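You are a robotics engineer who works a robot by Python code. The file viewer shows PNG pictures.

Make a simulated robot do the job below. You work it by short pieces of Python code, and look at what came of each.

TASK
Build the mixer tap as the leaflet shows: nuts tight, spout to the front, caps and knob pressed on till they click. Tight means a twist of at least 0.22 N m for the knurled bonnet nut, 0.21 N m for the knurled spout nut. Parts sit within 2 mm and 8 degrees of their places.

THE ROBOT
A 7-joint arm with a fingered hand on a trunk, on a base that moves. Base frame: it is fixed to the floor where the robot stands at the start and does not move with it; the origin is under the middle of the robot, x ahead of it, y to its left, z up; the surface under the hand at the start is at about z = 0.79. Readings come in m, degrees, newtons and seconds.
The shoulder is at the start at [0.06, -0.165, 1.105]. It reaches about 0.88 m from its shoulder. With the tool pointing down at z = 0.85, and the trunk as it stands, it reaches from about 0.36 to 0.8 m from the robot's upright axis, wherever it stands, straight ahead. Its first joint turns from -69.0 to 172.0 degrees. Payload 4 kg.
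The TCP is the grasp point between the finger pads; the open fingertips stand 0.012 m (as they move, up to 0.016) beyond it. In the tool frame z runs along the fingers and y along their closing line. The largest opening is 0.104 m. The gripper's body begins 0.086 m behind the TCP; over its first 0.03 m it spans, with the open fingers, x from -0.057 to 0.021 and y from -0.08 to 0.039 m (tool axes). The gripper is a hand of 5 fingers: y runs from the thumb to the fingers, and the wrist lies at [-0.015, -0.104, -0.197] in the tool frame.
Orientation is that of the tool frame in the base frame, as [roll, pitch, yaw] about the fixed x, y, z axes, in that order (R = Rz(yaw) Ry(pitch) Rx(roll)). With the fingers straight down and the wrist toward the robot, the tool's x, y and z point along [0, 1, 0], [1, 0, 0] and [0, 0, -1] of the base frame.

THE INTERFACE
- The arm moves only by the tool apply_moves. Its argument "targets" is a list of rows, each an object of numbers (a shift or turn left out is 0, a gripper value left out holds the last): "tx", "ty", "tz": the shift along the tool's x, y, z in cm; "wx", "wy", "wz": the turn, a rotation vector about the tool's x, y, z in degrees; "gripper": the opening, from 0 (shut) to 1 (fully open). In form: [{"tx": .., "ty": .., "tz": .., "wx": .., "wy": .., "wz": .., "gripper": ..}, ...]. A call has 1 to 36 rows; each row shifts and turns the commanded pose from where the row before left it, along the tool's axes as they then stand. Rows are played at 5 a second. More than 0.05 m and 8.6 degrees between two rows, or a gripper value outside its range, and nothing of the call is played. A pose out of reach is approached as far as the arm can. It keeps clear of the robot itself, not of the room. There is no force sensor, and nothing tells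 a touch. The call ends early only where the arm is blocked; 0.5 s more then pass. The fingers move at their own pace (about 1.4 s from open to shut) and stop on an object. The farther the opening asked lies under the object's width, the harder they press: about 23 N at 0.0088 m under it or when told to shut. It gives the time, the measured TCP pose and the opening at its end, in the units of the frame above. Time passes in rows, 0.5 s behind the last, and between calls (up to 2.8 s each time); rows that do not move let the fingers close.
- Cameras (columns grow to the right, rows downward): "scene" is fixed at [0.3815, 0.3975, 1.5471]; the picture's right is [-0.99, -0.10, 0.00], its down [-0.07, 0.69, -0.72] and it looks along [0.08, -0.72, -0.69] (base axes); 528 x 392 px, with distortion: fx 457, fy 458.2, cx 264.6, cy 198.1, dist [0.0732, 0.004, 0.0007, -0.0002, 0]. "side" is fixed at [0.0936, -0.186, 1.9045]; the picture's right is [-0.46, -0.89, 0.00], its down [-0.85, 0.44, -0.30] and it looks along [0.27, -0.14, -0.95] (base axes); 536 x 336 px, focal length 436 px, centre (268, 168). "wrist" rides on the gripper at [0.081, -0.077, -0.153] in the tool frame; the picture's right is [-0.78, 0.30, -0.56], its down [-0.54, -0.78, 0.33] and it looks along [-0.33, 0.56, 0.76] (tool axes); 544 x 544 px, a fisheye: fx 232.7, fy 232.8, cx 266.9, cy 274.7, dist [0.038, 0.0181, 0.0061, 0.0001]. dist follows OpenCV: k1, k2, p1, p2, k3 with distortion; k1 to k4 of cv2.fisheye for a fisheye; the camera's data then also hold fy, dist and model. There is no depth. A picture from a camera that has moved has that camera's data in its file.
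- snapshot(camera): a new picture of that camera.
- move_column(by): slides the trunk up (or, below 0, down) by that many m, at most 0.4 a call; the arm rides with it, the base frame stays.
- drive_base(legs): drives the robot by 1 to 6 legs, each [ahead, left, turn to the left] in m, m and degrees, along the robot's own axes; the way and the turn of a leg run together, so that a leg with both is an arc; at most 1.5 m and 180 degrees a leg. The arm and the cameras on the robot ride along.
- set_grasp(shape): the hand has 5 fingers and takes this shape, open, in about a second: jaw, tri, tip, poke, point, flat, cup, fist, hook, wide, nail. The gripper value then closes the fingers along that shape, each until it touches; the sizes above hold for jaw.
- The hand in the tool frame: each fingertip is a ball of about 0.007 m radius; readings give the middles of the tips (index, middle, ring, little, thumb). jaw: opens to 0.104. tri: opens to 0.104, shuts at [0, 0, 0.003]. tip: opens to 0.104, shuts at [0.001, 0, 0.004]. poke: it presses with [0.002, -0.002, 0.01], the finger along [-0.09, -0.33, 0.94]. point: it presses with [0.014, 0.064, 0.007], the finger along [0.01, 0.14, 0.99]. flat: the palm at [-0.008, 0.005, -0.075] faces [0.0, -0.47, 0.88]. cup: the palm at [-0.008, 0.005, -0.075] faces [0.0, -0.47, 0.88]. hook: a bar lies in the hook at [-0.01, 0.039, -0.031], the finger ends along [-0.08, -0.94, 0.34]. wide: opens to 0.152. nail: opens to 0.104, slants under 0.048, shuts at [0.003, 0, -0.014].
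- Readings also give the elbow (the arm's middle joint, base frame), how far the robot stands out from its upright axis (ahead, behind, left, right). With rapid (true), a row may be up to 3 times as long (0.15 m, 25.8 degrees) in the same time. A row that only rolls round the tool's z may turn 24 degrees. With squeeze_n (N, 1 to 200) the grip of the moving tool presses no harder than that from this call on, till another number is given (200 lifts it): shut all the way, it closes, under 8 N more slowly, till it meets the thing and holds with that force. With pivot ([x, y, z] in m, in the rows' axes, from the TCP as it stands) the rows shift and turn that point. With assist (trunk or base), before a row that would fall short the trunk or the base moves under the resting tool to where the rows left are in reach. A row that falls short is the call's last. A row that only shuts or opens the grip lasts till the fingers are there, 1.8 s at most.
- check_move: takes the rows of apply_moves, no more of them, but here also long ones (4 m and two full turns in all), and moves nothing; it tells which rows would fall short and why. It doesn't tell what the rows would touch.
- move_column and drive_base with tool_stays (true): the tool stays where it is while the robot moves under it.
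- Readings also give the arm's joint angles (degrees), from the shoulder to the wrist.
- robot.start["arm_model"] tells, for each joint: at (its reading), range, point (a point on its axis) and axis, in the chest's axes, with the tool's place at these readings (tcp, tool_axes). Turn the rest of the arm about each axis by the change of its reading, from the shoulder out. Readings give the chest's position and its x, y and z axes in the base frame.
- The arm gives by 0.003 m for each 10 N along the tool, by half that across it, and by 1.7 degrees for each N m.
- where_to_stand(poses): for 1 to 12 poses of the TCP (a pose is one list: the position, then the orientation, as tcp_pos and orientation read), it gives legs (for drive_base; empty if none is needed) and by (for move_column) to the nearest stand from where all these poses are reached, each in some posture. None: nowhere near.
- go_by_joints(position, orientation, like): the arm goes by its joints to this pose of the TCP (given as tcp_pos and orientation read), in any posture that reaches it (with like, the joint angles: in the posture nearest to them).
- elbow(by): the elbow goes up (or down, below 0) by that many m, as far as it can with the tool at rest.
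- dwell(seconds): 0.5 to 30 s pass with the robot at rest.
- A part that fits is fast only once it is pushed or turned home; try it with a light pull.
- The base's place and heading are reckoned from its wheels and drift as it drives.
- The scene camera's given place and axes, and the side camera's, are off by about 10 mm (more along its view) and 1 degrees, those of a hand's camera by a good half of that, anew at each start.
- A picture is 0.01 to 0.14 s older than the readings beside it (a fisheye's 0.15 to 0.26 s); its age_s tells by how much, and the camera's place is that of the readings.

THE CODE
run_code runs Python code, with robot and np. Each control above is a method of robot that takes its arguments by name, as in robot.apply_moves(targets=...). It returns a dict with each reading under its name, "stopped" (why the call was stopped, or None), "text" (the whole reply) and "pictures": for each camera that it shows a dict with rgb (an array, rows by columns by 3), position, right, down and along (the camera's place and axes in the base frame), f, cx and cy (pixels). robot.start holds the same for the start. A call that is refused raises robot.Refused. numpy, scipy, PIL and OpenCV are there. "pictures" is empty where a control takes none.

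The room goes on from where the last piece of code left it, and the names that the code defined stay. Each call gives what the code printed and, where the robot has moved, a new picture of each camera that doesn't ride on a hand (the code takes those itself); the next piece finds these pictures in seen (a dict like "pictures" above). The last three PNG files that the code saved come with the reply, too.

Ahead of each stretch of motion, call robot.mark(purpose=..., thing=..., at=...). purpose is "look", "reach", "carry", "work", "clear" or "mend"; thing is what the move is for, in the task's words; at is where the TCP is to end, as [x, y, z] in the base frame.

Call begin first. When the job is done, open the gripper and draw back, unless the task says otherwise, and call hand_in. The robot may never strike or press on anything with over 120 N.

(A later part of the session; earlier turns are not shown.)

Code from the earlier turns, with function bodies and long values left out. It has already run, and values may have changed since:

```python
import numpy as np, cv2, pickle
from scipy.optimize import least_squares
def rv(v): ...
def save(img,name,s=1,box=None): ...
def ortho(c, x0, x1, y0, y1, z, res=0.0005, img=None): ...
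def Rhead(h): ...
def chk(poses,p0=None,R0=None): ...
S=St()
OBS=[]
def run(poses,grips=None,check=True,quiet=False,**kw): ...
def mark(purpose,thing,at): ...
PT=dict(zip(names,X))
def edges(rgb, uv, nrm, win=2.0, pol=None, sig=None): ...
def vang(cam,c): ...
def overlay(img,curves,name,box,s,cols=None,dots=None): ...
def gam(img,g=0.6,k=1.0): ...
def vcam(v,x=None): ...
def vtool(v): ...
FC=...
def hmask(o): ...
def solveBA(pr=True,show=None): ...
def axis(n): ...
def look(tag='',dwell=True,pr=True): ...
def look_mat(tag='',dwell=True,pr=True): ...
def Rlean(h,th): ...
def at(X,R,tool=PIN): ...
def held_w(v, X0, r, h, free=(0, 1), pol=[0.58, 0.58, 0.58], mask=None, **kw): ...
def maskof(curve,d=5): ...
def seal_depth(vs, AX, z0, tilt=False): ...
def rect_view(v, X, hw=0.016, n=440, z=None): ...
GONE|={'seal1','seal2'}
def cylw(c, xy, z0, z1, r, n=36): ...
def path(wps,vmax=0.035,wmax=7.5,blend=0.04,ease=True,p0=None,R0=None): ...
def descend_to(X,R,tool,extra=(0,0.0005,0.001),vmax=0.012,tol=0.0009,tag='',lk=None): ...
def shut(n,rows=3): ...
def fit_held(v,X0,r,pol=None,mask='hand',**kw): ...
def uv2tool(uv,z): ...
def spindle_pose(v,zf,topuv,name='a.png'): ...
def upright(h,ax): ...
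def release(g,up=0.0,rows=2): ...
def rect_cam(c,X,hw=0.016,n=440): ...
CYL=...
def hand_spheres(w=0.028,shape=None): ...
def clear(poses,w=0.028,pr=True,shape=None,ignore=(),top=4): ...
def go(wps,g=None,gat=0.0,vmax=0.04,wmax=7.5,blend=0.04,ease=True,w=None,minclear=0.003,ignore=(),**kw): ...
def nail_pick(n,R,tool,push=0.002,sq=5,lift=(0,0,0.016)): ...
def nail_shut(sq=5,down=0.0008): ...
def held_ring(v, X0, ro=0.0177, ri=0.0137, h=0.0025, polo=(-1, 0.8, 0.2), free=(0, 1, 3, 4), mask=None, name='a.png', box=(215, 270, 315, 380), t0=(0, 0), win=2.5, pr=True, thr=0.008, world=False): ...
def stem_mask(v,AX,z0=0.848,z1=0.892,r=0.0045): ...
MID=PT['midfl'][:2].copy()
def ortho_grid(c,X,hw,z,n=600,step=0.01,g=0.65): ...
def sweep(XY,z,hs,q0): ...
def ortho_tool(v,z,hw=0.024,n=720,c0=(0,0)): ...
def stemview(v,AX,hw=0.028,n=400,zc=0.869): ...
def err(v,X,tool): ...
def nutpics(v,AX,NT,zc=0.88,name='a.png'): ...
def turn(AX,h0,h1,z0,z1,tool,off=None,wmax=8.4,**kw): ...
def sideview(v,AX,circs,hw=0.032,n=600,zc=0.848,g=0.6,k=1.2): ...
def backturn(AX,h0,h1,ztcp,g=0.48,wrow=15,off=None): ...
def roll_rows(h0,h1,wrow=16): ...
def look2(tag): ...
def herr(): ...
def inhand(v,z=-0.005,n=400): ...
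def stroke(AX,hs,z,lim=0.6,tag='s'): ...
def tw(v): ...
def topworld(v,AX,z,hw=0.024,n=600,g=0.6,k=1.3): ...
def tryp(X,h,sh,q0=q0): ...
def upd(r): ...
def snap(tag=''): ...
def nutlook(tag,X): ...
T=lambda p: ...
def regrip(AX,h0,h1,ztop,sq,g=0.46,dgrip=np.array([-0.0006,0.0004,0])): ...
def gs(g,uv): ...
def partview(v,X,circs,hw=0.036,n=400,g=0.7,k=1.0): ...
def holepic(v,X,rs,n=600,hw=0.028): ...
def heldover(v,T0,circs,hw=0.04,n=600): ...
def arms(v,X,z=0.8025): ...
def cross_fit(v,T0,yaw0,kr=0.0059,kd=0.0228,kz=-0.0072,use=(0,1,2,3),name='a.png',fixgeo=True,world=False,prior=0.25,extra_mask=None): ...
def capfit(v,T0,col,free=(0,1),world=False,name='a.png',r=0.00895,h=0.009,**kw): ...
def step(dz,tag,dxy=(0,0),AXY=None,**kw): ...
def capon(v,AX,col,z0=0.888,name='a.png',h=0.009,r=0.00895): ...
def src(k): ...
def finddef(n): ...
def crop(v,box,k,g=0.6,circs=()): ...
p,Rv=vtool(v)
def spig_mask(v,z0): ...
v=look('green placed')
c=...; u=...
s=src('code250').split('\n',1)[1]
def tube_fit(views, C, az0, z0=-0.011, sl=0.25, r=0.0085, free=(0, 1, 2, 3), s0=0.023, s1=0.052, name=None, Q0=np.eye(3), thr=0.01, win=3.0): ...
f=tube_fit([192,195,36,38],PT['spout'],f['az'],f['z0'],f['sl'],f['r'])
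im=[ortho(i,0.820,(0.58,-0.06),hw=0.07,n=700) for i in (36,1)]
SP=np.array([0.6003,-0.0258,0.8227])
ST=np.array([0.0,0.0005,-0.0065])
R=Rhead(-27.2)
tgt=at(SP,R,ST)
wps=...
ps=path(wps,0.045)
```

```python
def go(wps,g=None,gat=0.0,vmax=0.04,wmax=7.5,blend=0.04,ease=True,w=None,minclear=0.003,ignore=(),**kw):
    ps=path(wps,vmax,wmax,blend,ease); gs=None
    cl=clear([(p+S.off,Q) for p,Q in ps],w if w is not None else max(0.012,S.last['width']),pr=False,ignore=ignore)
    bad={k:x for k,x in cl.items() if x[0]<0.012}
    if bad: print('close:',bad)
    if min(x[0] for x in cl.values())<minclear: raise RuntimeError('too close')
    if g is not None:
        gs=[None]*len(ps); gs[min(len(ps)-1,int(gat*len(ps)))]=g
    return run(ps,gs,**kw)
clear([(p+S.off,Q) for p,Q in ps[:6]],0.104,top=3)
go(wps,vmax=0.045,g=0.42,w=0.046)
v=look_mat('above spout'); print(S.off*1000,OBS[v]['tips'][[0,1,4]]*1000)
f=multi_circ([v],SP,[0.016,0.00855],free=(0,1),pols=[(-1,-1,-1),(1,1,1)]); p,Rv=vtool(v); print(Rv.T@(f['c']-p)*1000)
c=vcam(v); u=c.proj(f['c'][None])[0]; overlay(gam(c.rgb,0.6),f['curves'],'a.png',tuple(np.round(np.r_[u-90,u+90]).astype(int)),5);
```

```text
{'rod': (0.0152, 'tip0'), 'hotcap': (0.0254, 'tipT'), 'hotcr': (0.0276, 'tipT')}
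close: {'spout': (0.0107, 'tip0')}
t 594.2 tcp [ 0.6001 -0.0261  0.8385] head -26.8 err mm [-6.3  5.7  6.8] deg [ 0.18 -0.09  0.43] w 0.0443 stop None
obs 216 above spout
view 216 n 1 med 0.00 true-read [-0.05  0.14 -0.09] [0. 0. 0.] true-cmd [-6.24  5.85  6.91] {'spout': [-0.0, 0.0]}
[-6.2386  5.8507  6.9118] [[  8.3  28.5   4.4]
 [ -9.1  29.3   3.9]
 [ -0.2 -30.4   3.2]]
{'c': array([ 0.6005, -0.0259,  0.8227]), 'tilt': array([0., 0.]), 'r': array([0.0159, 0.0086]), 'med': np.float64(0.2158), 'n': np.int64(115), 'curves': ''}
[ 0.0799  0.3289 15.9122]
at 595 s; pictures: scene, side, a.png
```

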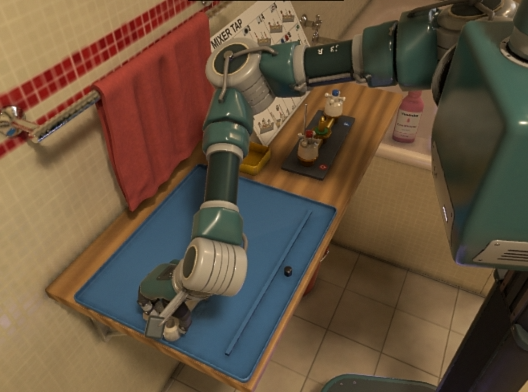

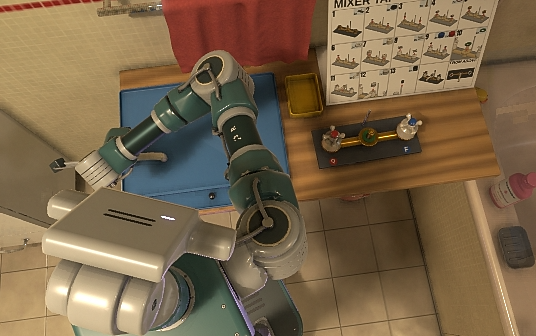

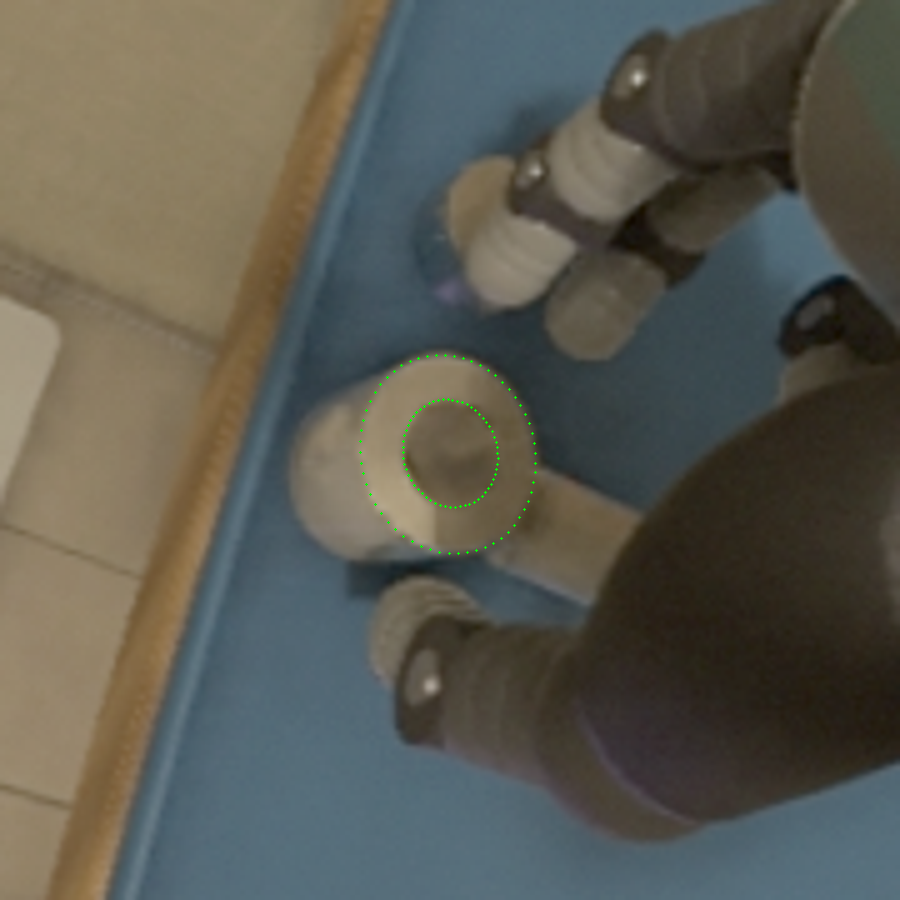

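```python
p0=S.p.copy()
run([(p0+[0,0,-z*1e-3],R) for z in (4,11,18,22.3,22.3,22.3)],[None,None,None,None,0.0,None],check=False,squeeze_n=18)
v=look_mat('spout gripped',pr=False); print(S.off*1000,OBS[v]['tips'][[0,1,4]]*1000,S.last['width'])
def spfit(v,C,free=(0,1),name='a.png'):
    f=multi_circ([v],C,[0.016,0.00855],free=free,pols=[(-1,-1,-1),(1,1,1)]); p,Rv=vtool(v); f['t']=Rv.T@(f['c']-p); print('tool',(f['t']*1000).round(2))
    c=vcam(v); u=c.proj(f['c'][None])[0]
    if name: overlay(gam(c.rgb,0.6),f['curves'],name,tuple(np.round(np.r_[u-[70,60],u+[60,70]]).astype(int)),7)
    return f
f0=spfit(v,SP)
```

```text
t 598.1 tcp [ 0.5988 -0.0265  0.8181] head -26.8 err mm [-7.6  5.3  8.7] deg [ 0.18 -0.09  0.43] w 0.0243 stop None
obs 217 spout gripped
[-8.1243  5.1422  8.2095] [[  8.2  17.8   3.8]
 [ -9.8  18.1   4.2]
 [  0.1 -20.8   3.3]] 0.0246
{'c': array([ 0.6002, -0.0255,  0.8227]), 'tilt': array([0., 0.]), 'r': array([0.0165, 0.0082]), 'med': np.float64(0.371), 'n': np.int64(53), 'curves': ''}
tool [ 1.88  1.29 -5.08]
at 599 s; pictures: scene, side, a.png
```

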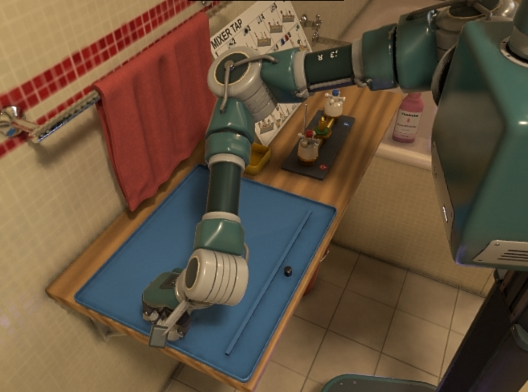

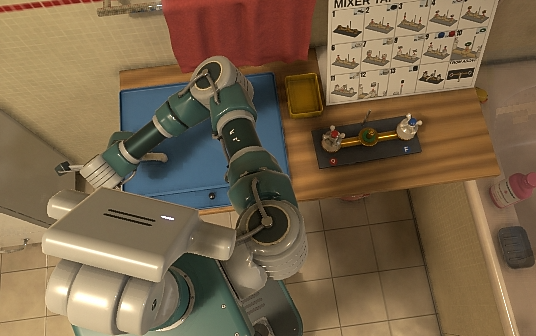

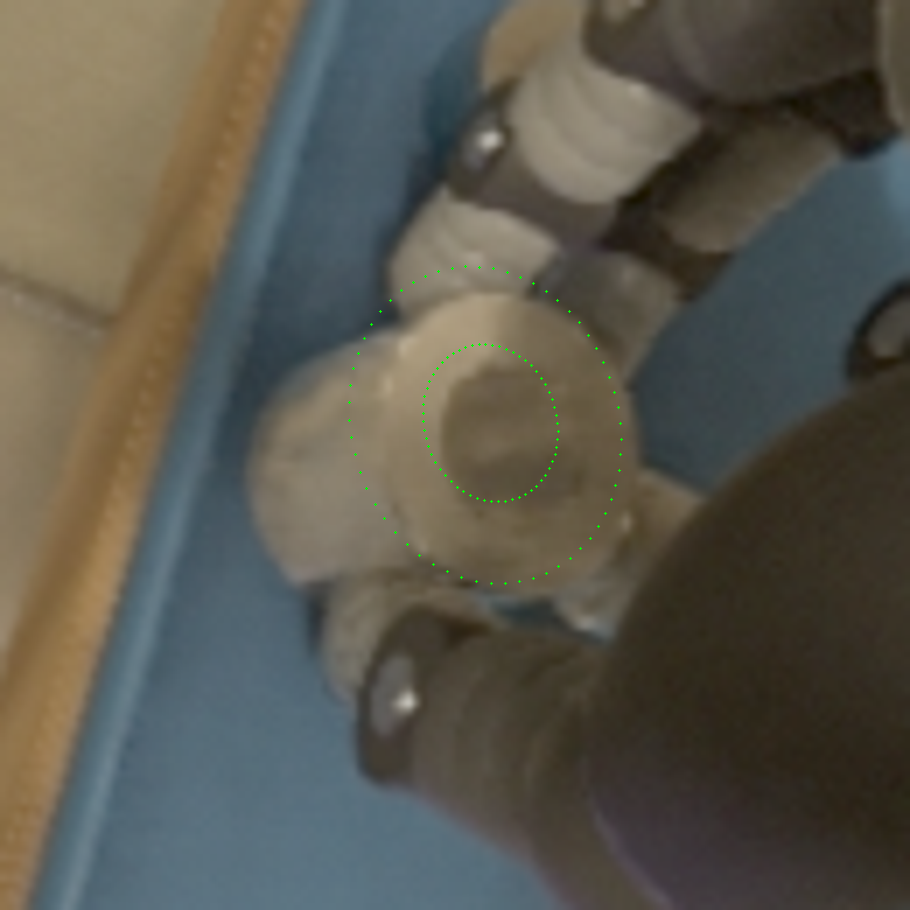

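```python
def hubfit(v,T0,free=(0,1,3,4),world=False,name='a.png',t0=(0,0),thr=0.008,win=2.5,H=0.0282,extra=None,bot=True,pr=True):
    # top outer + inner circle and the near lower rim; x: dx,dy,dz,rx,ry about the top centre
    c=vcam(v); p,Rv=vtool(v); C=np.asarray(T0) if world else p+Rv@np.asarray(T0); m=hmask(OBS[v]); 
    if extra is not None: m=m|extra
    x=np.array([0,0,0,*t0]); fr=list(free); a=np.linspace(0,2*np.pi,72,endpoint=False); an=vang(c,C); ab=an+np.radians(np.linspace(-70,70,28))
    parts=[(0.016,0,a),(0.00855,0,a)]+([(0.016,-H,ab)] if bot else [])
    def mod(x,k,da=0,s=1):
        r,z,aa=parts[k]; Q=rv([x[3]*1e-2,x[4]*1e-2,0]); return c.proj(C+x[:3]*1e-3+np.c_[r*s*np.cos(aa+da),r*s*np.sin(aa+da),z+0*aa]@Q.T)
    for it in range(6):
        D=[]
        for k in range(len(parts)):
            uv=mod(x,k); tg=mod(x,k,1e-3)-uv; nr=np.c_[tg[:,1],-tg[:,0]]; nr/=np.linalg.norm(nr,axis=1)[:,None]; nr*=np.sign(((mod(x,k,0,1.01)-uv)*nr).sum(1))[:,None]
            d,mm=edges(c.rgb,uv,nr,win if it<3 else 1.2,(1,1,1) if k==1 else None); E=uv+d[:,None]*nr; ok=(mm>thr)&~m[E[:,1].round().astype(int),E[:,0].round().astype(int)]; D.append((k,E,nr,ok))
        def f(y):
            z=x.astype(float).copy(); z[fr]=y; return np.concatenate([((mod(z,k)-E)*nr).sum(1)[ok] for k,E,nr,ok in D])
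        x=x.astype(float); s=least_squares(f,x[fr],loss='cauchy',f_scale=0.3); x[fr]=s.x
    Q=rv([x[3]*1e-2,x[4]*1e-2,0]); top=C+x[:3]*1e-3; b=top-Q[:,2]*H
    out=dict(c=top,b=b,t=Rv.T@(top-p),tb=Rv.T@(b-p),tilt=np.degrees(x[3:5]*1e-2),Q=Q,x=x)
    if pr: print('top',top.round(4),'tool',(out['t']*1000).round(2),'bottom tool',(out['tb']*1000).round(2),'tilt',out['tilt'].round(1),'med %.2f n %d'%(np.median(np.abs(s.fun)),len(s.fun)))
    if name:
        u=c.proj(top[None])[0]; overlay(gam(c.rgb,0.6),[mod(x,k) for k in range(len(parts))],name,tuple(np.round(np.r_[u-[65,50],u+[45,60]]).astype(int)),9,dots=np.concatenate([E[ok] for k,E,nr,ok in D]))
    return out
f=hubfit(216,SP,world=True,name='b.png')
f0=hubfit(v,[-0.0005,0.0,-0.0052])
f=hubfit(v,f0['t'],free=(0,1,2,3,4),name=None)
```

```text
top [ 0.6004 -0.0259  0.8227] tool [ 0.12  0.27 15.91] bottom tool [ 0.44  0.33 44.11] tilt [ 0.7 -0.5] med 0.21 n 167
top [ 0.5977 -0.0274  0.8228] tool [-0.94 -0.11 -5.2 ] bottom tool [-0.44 -0.31 22.99] tilt [ 1.3 -0.2] med 0.31 n 121
top [ 0.5972 -0.0256  0.8262] tool [ 0.5  -1.4  -8.55] bottom tool [ 0.62 -1.42 19.65] tilt [ 0.4 -0.2] med 0.26 n 124
at 599 s; pictures: b.png, a.png
```

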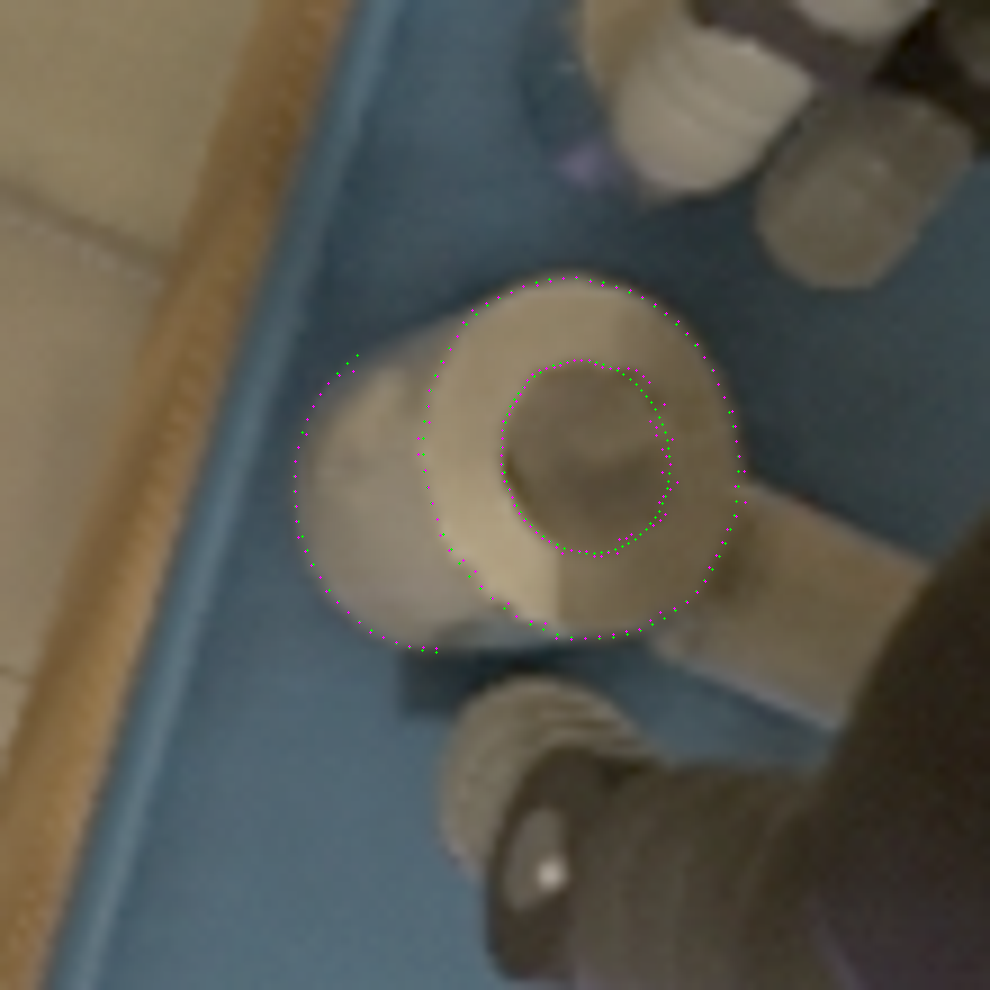

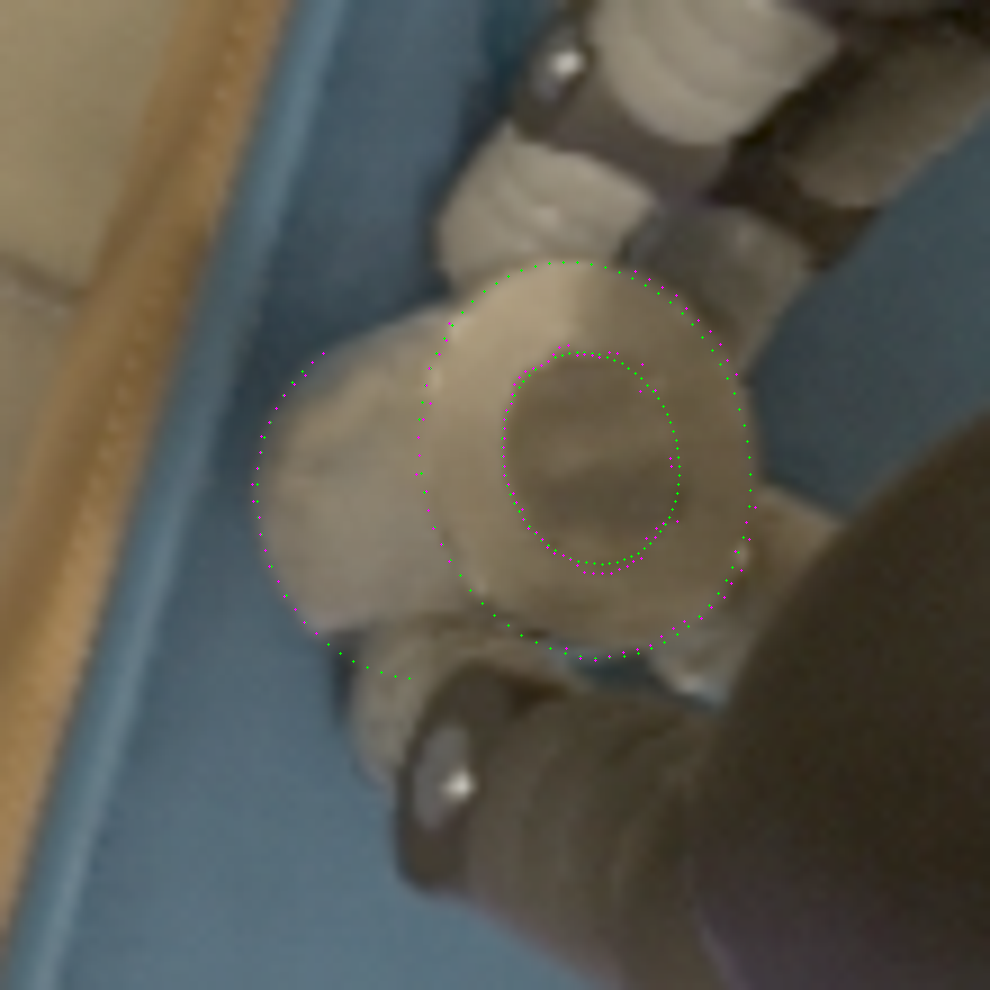

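```python
for n in ('spout','spout2','spout3','spout4'): GONE.add(n)
mark('carry','spout',np.r_[MID[:2],0.855])
go([(S.p+[0,0,0.03],R,0.012)],w=0.03)
v=look_mat('spout lifted',pr=False); print(S.off*1000,OBS[v]['tips'][[0,1,4]]*1000,S.last['width'])
f0=hubfit(v,[-0.0004,-0.0006,-0.0065])
f=hubfit(v,f0['t'],free=(0,1,2,3,4),name=None)
```

```text
t 600.1 tcp [ 0.6009 -0.0264  0.8479] head -26.8 err mm [-5.5  5.4  8.5] deg [ 0.27 -0.14  0.43] w 0.0246 stop None
obs 218 spout lifted
[-6.9905  5.6073  8.2   ] [[  8.2  17.8   3.8]
 [ -9.8  18.1   4.2]
 [  0.1 -20.8   3.3]] 0.0246
top [ 0.5988 -0.0273  0.8541] tool [-1.24  0.03 -6.5 ] bottom tool [ 2.   -0.93 21.49] tilt [ 7.  -1.4] med 0.33 n 116
top [ 0.5986 -0.0265  0.8556] tool [-0.59 -0.48 -7.98] bottom tool [ 2.44 -1.48 20.04] tilt [ 6.7 -1.1] med 0.30 n 122
at 601 s; pictures: scene, side, a.png
```

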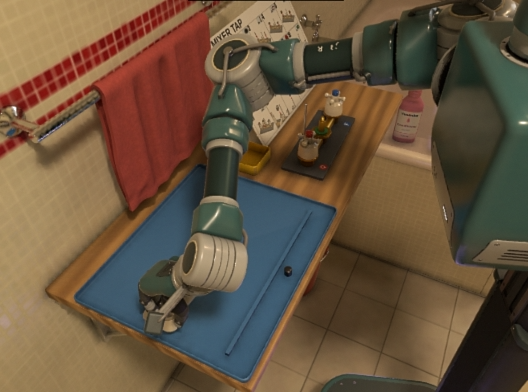

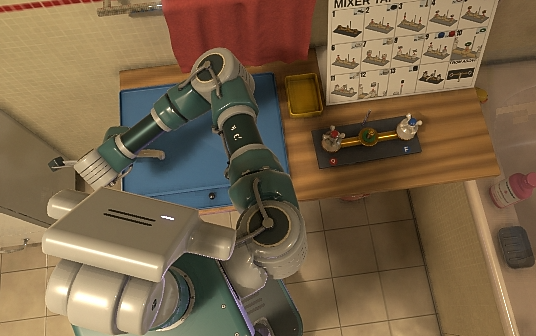

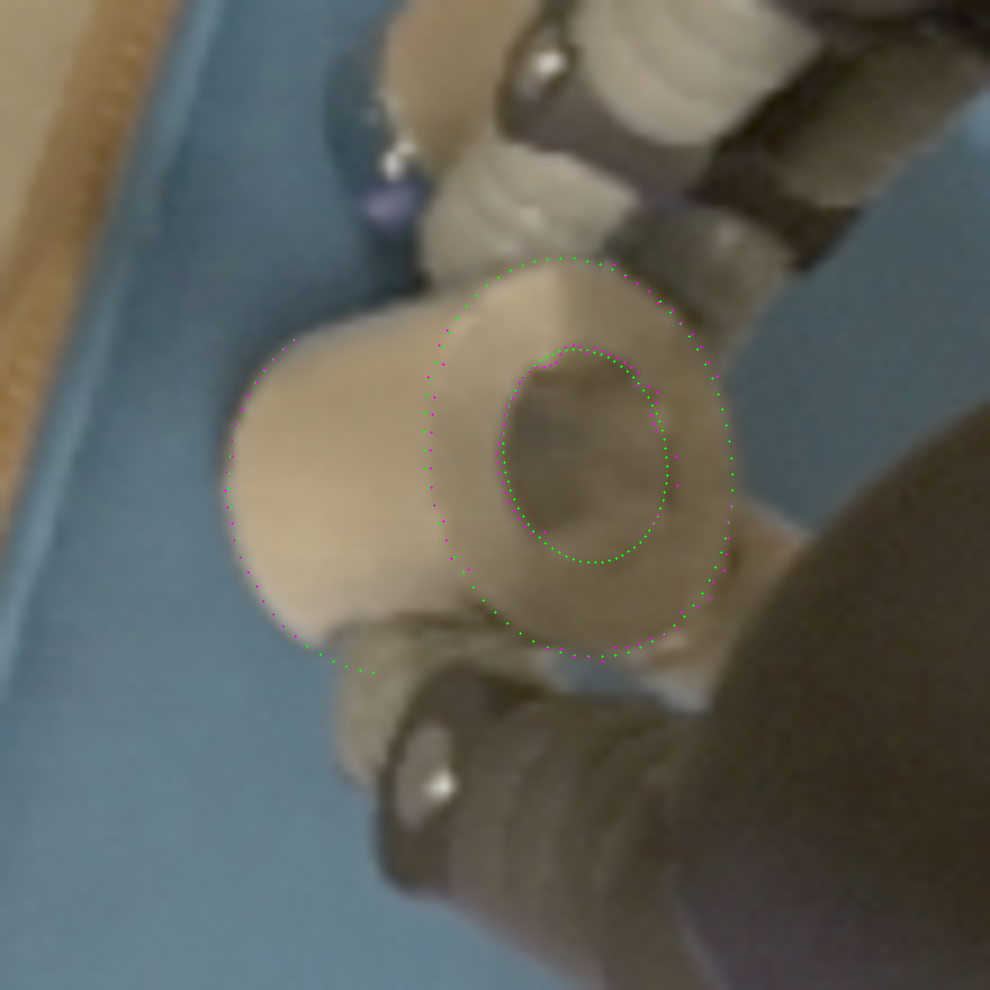

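```python
v=look_mat('spout lifted 2',pr=False); print(S.last['t'],OBS[v]['tips'][[0,1,4]]*1000,S.last['width'])
f1=hubfit(v,f0['t'],t0=f0['x'][3:5])
```

```text
obs 219 spout lifted 2
601.1 [[  8.2  17.8   3.8]
 [ -9.8  18.1   4.2]
 [  0.1 -20.8   3.3]] 0.0246
top [ 0.5987 -0.0273  0.854 ] tool [-1.23 -0.08 -6.5 ] bottom tool [ 1.99 -0.9  21.5 ] tilt [ 6.9 -1.6] med 0.34 n 120
at 601 s; pictures: scene, side, a.png
```

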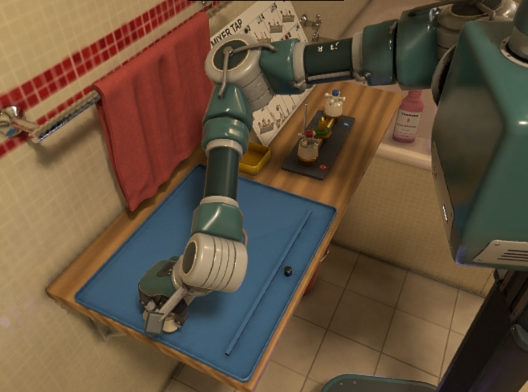

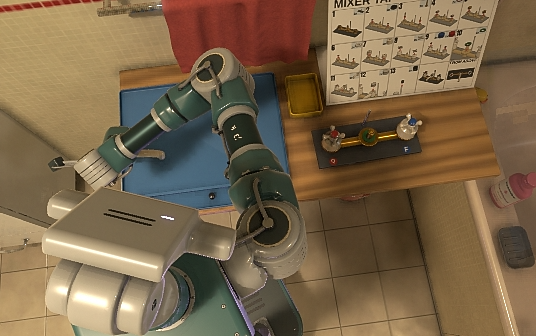

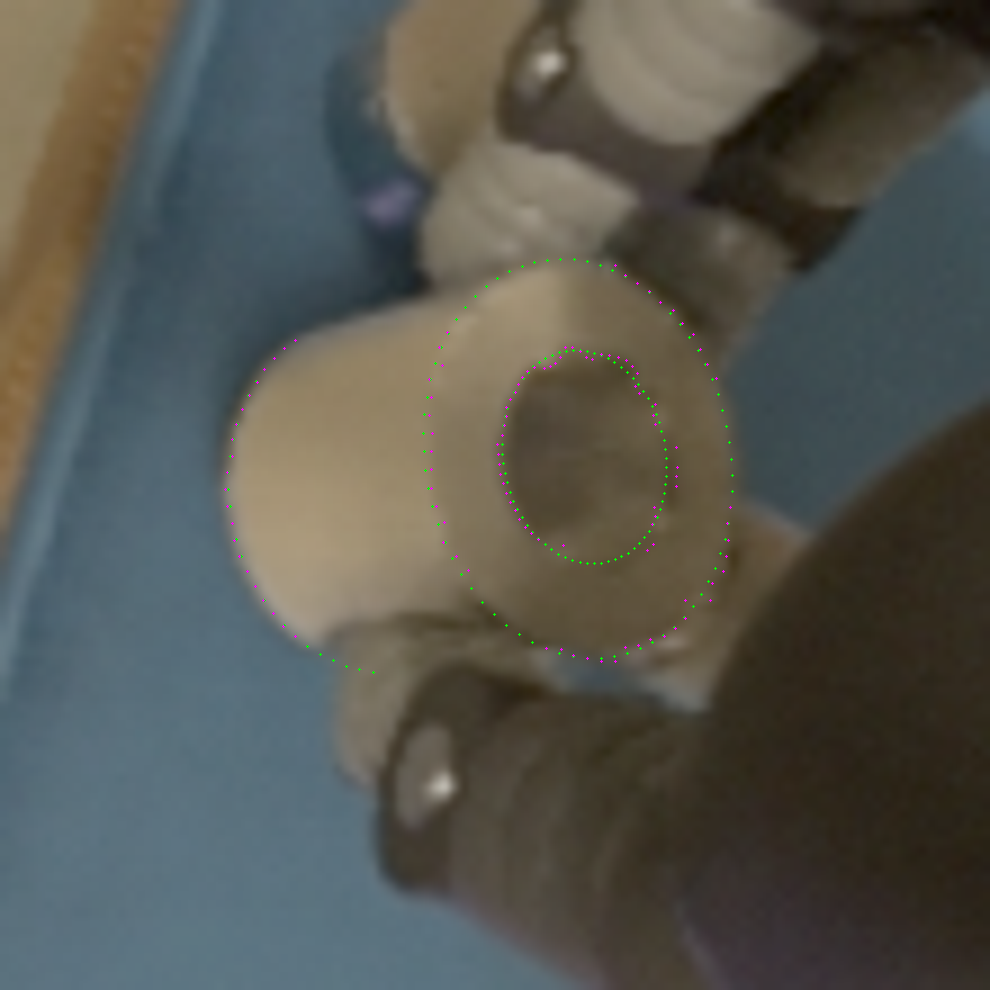

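```python
def Raxis(h,ax):
    # tool orientation at heading h in which the tool-frame direction ax points straight down
    ax=np.asarray(ax,float)/np.linalg.norm(ax); k=np.cross(ax,[0,0,1.]); s_=np.linalg.norm(k)
    return Rhead(h)@rv(k/s_*np.arcsin(s_)) if s_>1e-9 else Rhead(h)
TB=np.array([0.0018,-0.0009,0.0215]); AXT=np.array([0.102,-0.025,1.0])
R=Raxis(-107.9,AXT); print(R@AXT/np.linalg.norm(AXT))
S.off=np.array([-0.0055,0.005,0.005]); S.offR=np.eye(3)
tgt=at([*MID[:2],0.882],R,TB)
wps=[(S.p+[-0.012,-0.03,0.045],Raxis(-32,AXT*[0.5,0.5,1]),0.03),(at([0.51,-0.28,0.915],Raxis(-66,AXT),TB),Raxis(-66,AXT)),(at([0.42,-0.49,0.92],R,TB),Raxis(-98,AXT)),(at([*MID[:2]+[0.008,0.016],0.915],R,TB),R),(at([*MID[:2],0.897],R,TB),R,0.016),(tgt,R,0.010)]
ps=path(wps,0.04,blend=0.025); clear([(p+S.off,Q) for p,Q in ps],0.03,top=5); print(chk(ps,S.p,S.R),len(ps))
# the spout itself
SPT=[(TB+[0,0,-0.016],0.016)]+[(TB+np.array([-s_*0.995+0.102*dz,0,dz+0.102*s_]),0.0095) for s_,dz in ((0.03,-0.019),(0.045,-0.021),(0.06,-0.023),(0.075,-0.022),(0.09,-0.02),(0.092,-0.006))]
def partclear(ps,pts,ignore=()):
    out={}
    for nm,(x,y,cr,zt) in list(CYL.items())+[('rod',(0.3957,-0.6238,0.003,0.9))]:
        if nm in GONE or nm in ignore: continue
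        out[nm]=round(float(min(np.hypot(max(np.hypot(W[0]-x,W[1]-y)-cr,0),max(W[2]-zt,0))-r for p,Q in ps for T,r in pts for W in [p+S.off+Q@T])),4)
    print(sorted(out.items(),key=lambda k:k[1])[:5])
partclear(ps,SPT)
clear([(at([*MID[:2],z],R,TB)+S.off,R) for z in (0.833,0.85,0.87)],0.044,top=5)
```

```text
[ 0. -0. -1.]
{'spigtip': (0.0214, 'tipT'), 'spig': (0.0329, 'tipT'), 'rod': (0.0332, 'tip0'), 'hotcap': (0.0363, 'tipT'), 'snut': (0.0371, 'tip0')}
every row is in reach 22
[('spigtip', 0.0049), ('spig', 0.0199), ('rod', 0.0253), ('hotcap', 0.0262), ('hotsp', 0.0307)]
{'midfl': (0.0123, 'tipT'), 'spig': (0.0126, 'tipT'), 'spigtip': (0.0166, 'tipT'), 'hotcr': (0.0221, 'IP'), 'coldcr': (0.0227, 'PIP1')}
at 601 s; pictures: scene, side
```

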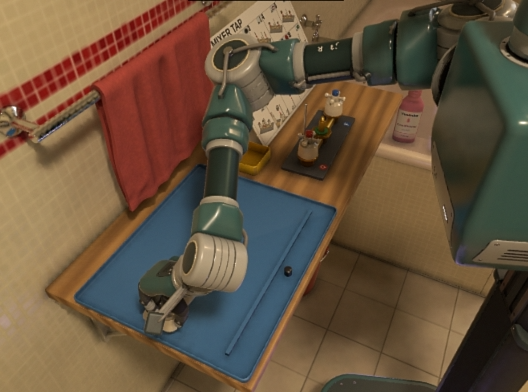

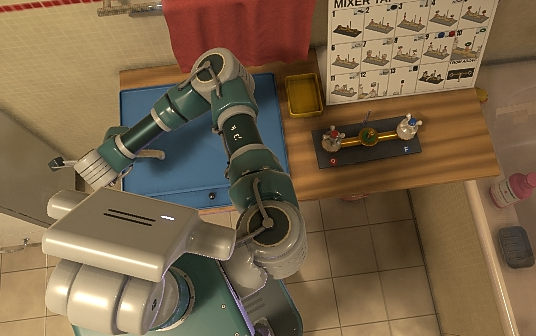

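```python
go(wps,vmax=0.04,blend=0.025,w=0.03)
v=look('spout over spigot'); print(S.off*1000,OBS[v]['tips'][[0,1,4]]*1000,S.last['width'])
f=hubfit(v,[-0.0011,-0.0002,-0.0065]); print('bottom off',(f['b']-np.r_[MID[:2],0.882])*1000,'top off',(f['c'][:2]-MID[:2])*1000)
save(gam(OBS[v]['pic']['rgb'],0.7),'b.png',2)
```

```text
t 605.8 tcp [ 0.3545 -0.6092  0.9048] head -108.0 err mm [-3.5  5.2  6.2] deg [ 0.15 -0.28 -0.12] w 0.0235 stop None
obs 220 spout over spigot
view 220 n 63 med 0.06 true-read [-2.1  -0.33  0.05] [-0.01  0.06  0.02] true-cmd [-5.62  4.97  6.26] {}
[-5.6182  4.9696  6.2586] [[  8.6  19.2   4.1]
 [-11.   17.8   2.3]
 [  0.1 -20.8   3.3]] 0.0235
top [ 0.3526 -0.6095  0.9114] tool [-0.44  0.12 -6.56] bottom tool [ 2.92 -0.46 21.43] tilt [-0.4 -1.1] med 0.24 n 144
bottom off [ 0.8974 -0.7453  1.2232] top off [ 0.343  -0.5394]
at 606 s; pictures: scene, side, a.png, b.png
```

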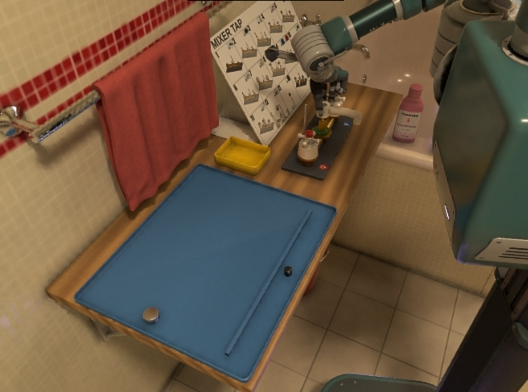

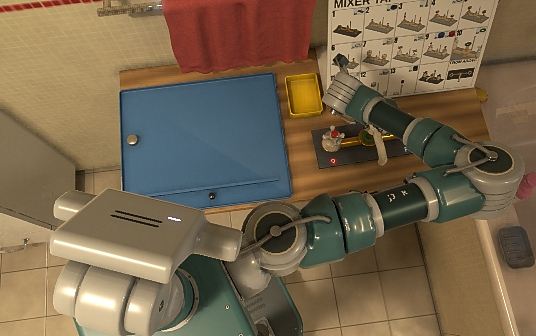

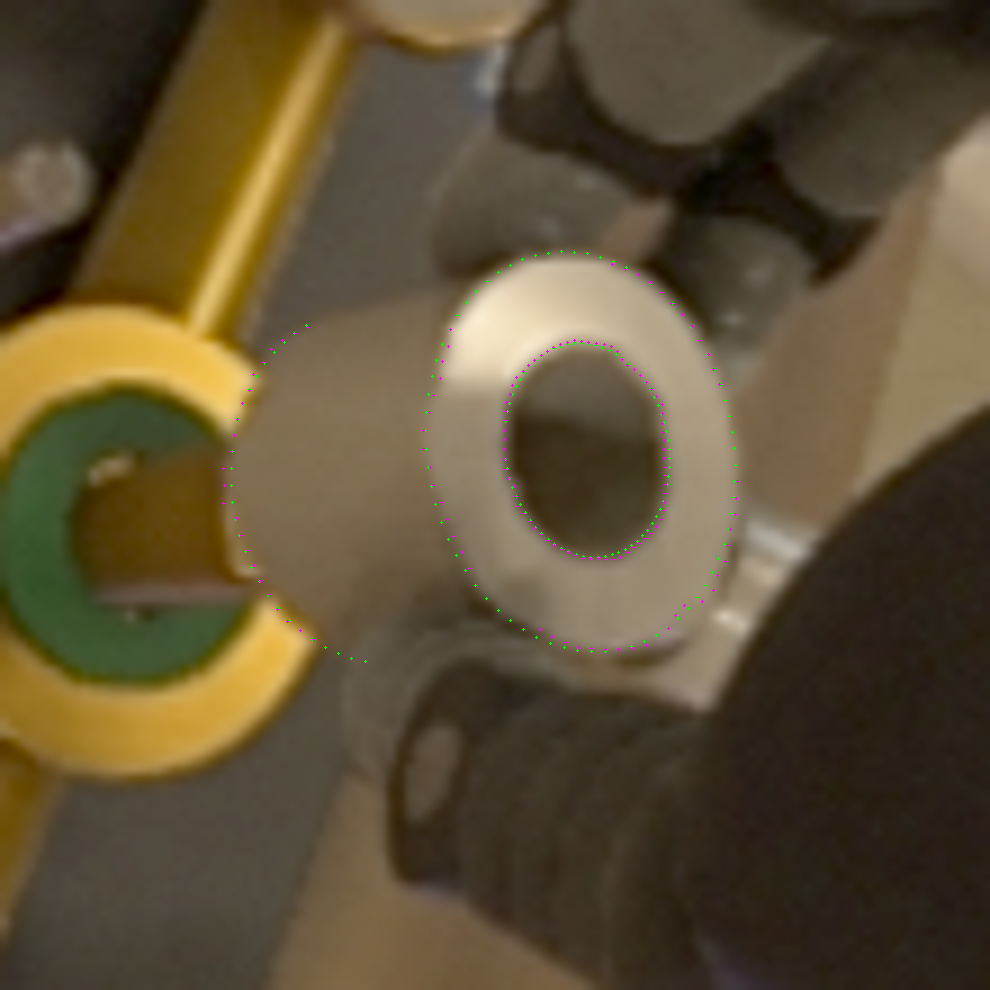

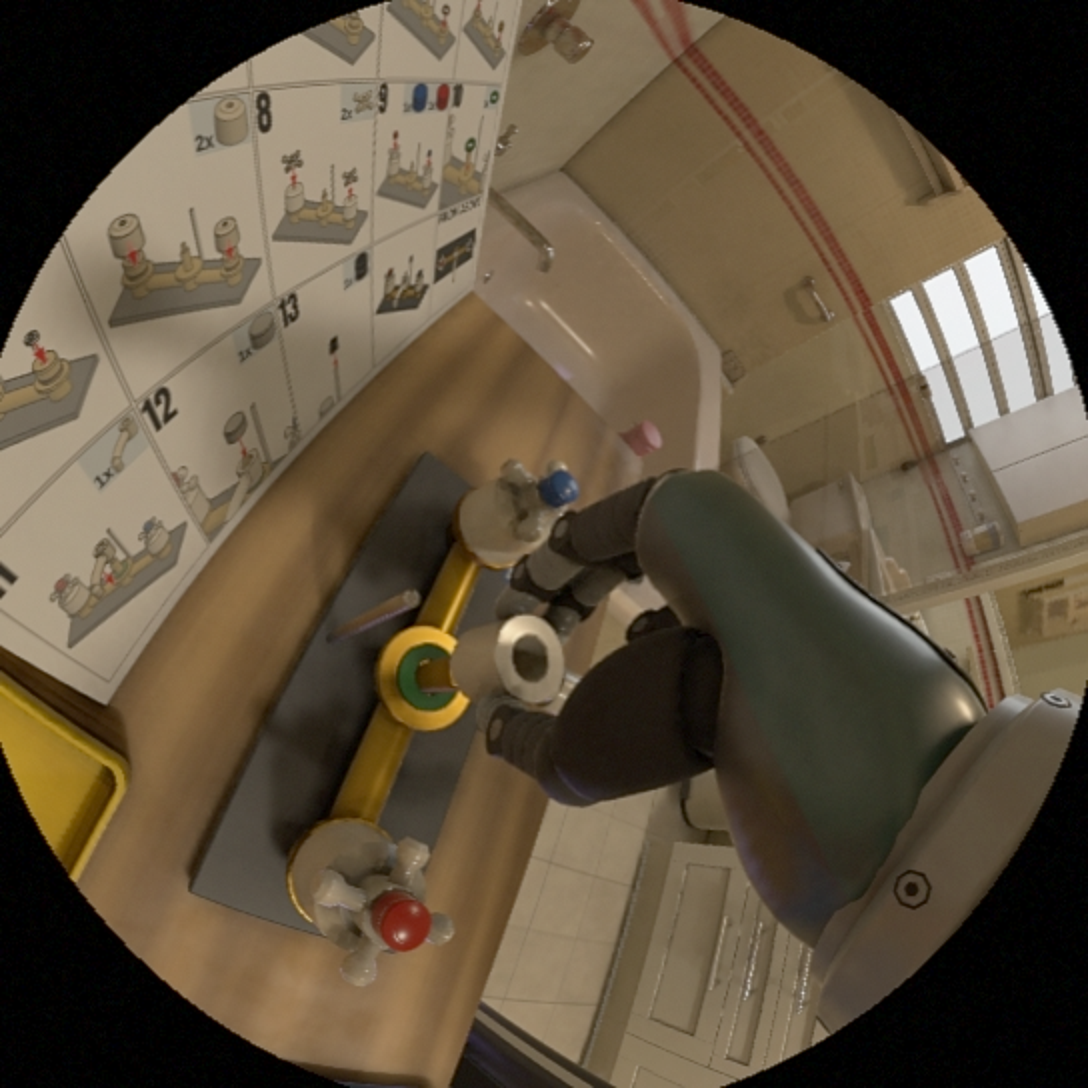

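```python
g=hubfit(v,f['t'],free=(0,1,2,3,4),name=None)
TB=0.6*f['tb']+0.4*g['tb']; TT=0.6*f['t']+0.4*g['t']; AXT=(TB-TT)/0.0282-np.array([0.008,0,0]); print(TB*1000,AXT)
R=Raxis(-107.8,AXT)
go([(at([*MID[:2],0.877],R,TB),R,0.004),(at([*MID[:2],0.8665],R,TB),R,0.005)],blend=0.002,ignore=('spig','spigtip'),w=0.03)
v=look('spout round tip'); print(S.off*1000,OBS[v]['tips'][[0,1,4]]*1000,S.last['width'])
f=hubfit(v,TT); print('bottom off',(f['b']-np.r_[MID[:2],0.8665])*1000,'top off',(f['c'][:2]-MID[:2])*1000)
```

```text
top [ 0.3544 -0.6088  0.9138] tool [ 0.83 -1.01 -9.1 ] bottom tool [ 4.17 -2.38 18.87] tilt [ 1.1 -1.6] med 0.19 n 142
[ 3.4184 -1.226  20.4086] [ 0.1109 -0.0318  0.9923]
t 607.9 tcp [ 0.3515 -0.6096  0.887 ] head -107.4 err mm [-5.   4.5  6.1] deg [ 0.39 -0.2   0.28] w 0.0236 stop None
obs 221 spout round tip
view 221 n 60 med 0.05 true-read [-0.53  0.67 -0.44] [-0.05  0.03  0.02] true-cmd [-5.56  5.21  5.84] {}
[-5.5631  5.2121  5.8369] [[  8.6  19.2   4.1]
 [ -9.4  18.3   4.6]
 [  0.1 -20.8   3.3]] 0.0236
top [ 0.3523 -0.6085  0.8943] tool [ 0.29 -0.63 -7.61] bottom tool [ 4.28 -1.68 20.29] tilt [ 0.1 -1.9] med 0.21 n 147
bottom off [ 0.9971  0.498  -0.41  ] top off [0.0389 0.4466]
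at 608 s; pictures: scene, side, a.png
```

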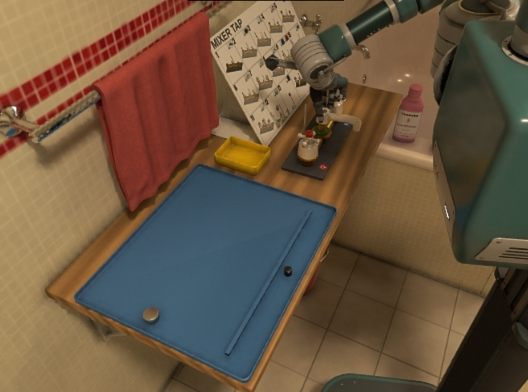

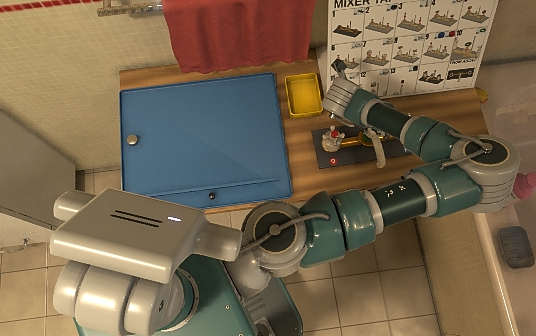

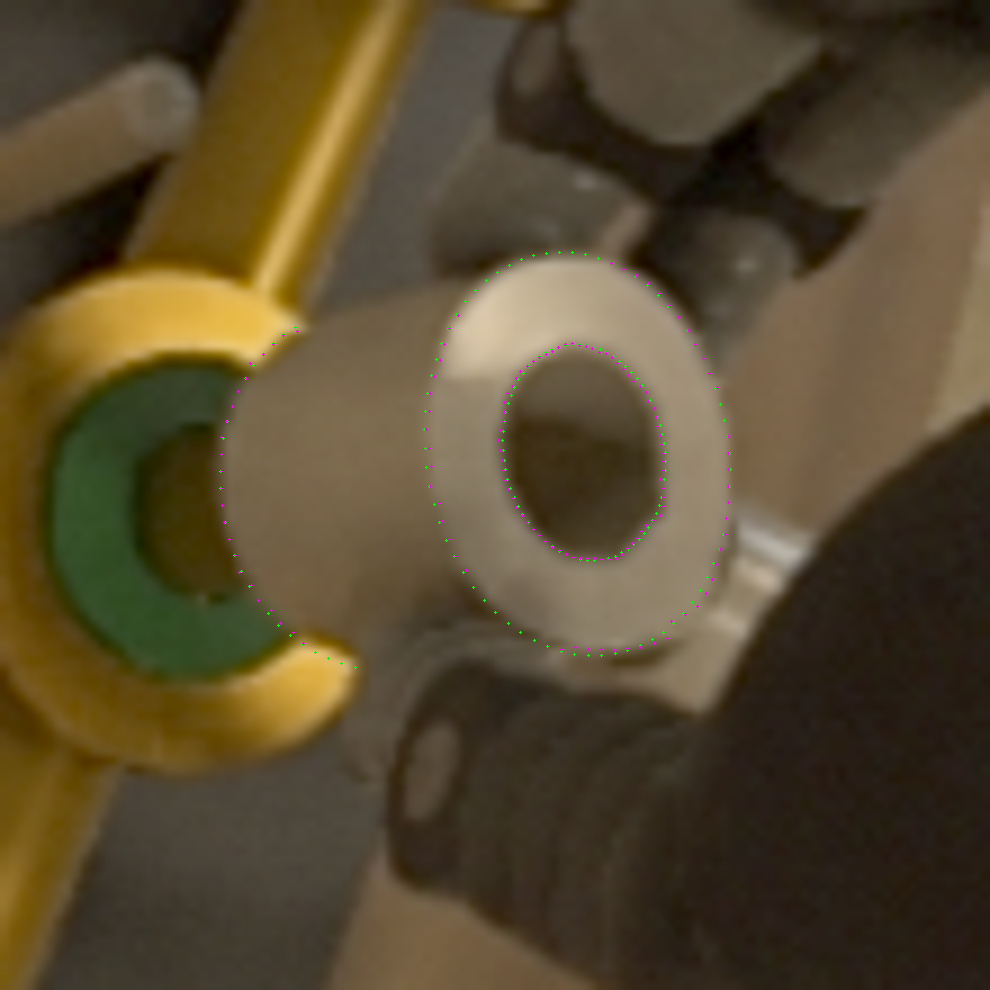

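```python
TB=f['tb']+np.array([-0.0002,0.0002,0.0003]); TT=f['t']+np.array([-0.0002,0.0002,0.0003]); AXT=(TB-TT)/0.0282-np.array([0.008,0,0]); print(TB*1000,AXT)
R=Raxis(-108.0,AXT)
go([(at([*MID[:2],0.865],R,TB),R,0.002),(at([*MID[:2],0.853],R,TB),R,0.003)],blend=0.001,ignore=('spig','spigtip'),w=0.03)
v=look('spout entering'); print(S.off*1000,OBS[v]['tips'][[0,1,4]]*1000,S.last['width'])
f=hubfit(v,TT); print('bottom off',(f['b']-np.r_[MID[:2],0.853])*1000,'top off',(f['c'][:2]-MID[:2])*1000)
```

```text
[ 4.0778 -1.4784 20.5901] [ 0.1335 -0.0371  0.9892]
t 610.1 tcp [ 0.352  -0.609   0.8756] head -107.6 err mm [-4.3  5.5  7.5] deg [ 0.08 -0.22  0.25] w 0.0235 stop None
obs 222 spout entering
view 222 n 58 med 0.05 true-read [-0.84 -0.18 -1.51] [ 0.09 -0.02 -0.08] true-cmd [-5.15  5.36  6.04] {}
[-5.1542  5.3646  6.0391] [[  8.6  19.2   4.1]
 [ -9.4  18.3   4.6]
 [  2.2 -20.6   3.1]] 0.0235
top [ 0.3527 -0.6087  0.8814] tool [ 0.36 -0.75 -7.35] bottom tool [ 5.09 -1.73 20.43] tilt [-0.6 -2.1] med 0.21 n 146
bottom off [1.4928 0.0139 0.221 ] top off [0.4685 0.2905]
at 611 s; pictures: scene, side, a.png
```

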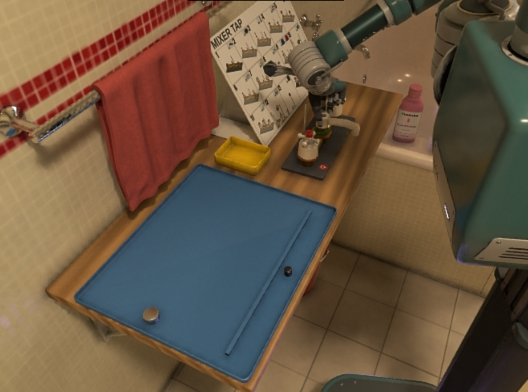

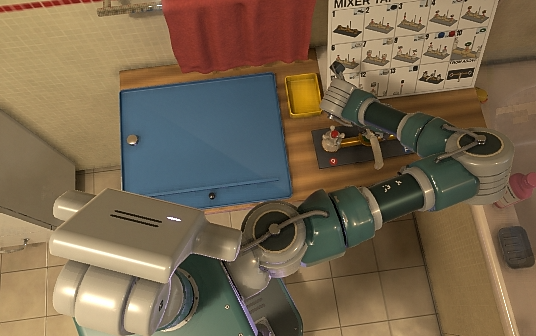

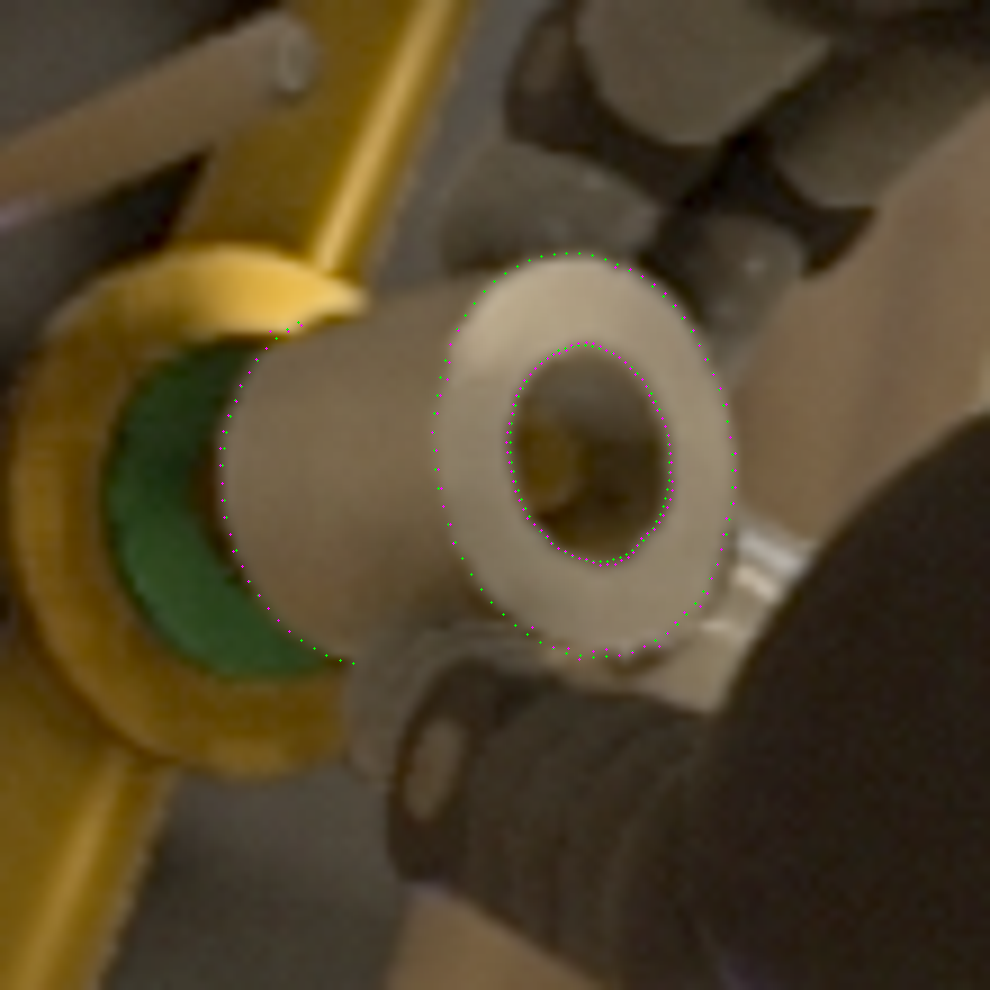

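```python
p0=S.p.copy(); d=np.array([-0.6,-0.1,0])*1e-3
run([(p0+d+[0,0,-z*1e-3],R) for z in (2,5.5,9.5,13.5,17,19.5,21)],check=False)
v=look('spout down'); print(S.off*1000,OBS[v]['tips'][[0,1,4]]*1000,S.last['width'])
f=hubfit(v,TT,extra=stem_mask(v,MID[:2],0.86,0.877,0.005)); print('bottom off',(f['b']-np.r_[MID[:2],0.833])*1000,'top off',(f['c'][:2]-MID[:2])*1000)
g=hubfit(v,np.r_[MID[:2],0.8612],world=True,free=(2,3,4),extra=stem_mask(v,MID[:2],0.86,0.877,0.005),name=None)
```

```text
t 612.3 tcp [ 0.3516 -0.6094  0.8575] head -107.6 err mm [-4.1  5.2 10.4] deg [-0.01 -0.5   0.26] w 0.0237 stop None
obs 223 spout down
view 223 n 54 med 0.06 true-read [-0.41 -0.3  -0.04] [ 0.05  0.12 -0.07] true-cmd [-4.52  4.95 10.21] {}
[-4.5226  4.9506 10.2083] [[  8.6  19.2   4.1]
 [ -8.9  17.1   3.6]
 [  0.2 -21.2   2.6]] 0.0236
top [ 0.3518 -0.6097  0.8646] tool [-0.34  0.04 -7.24] bottom tool [ 4.03 -1.75 20.57] tilt [ 1.1 -2. ] med 0.38 n 109
bottom off [ 0.5624 -0.2065  3.3952] top off [-0.437  -0.7437]
top [ 0.3522 -0.609   0.8656] tool [-0.29 -0.76 -8.36] bottom tool [ 4.43 -1.94 19.42] tilt [-0.3 -2.3] med 0.33 n 98
at 613 s; pictures: scene, side, a.png
```

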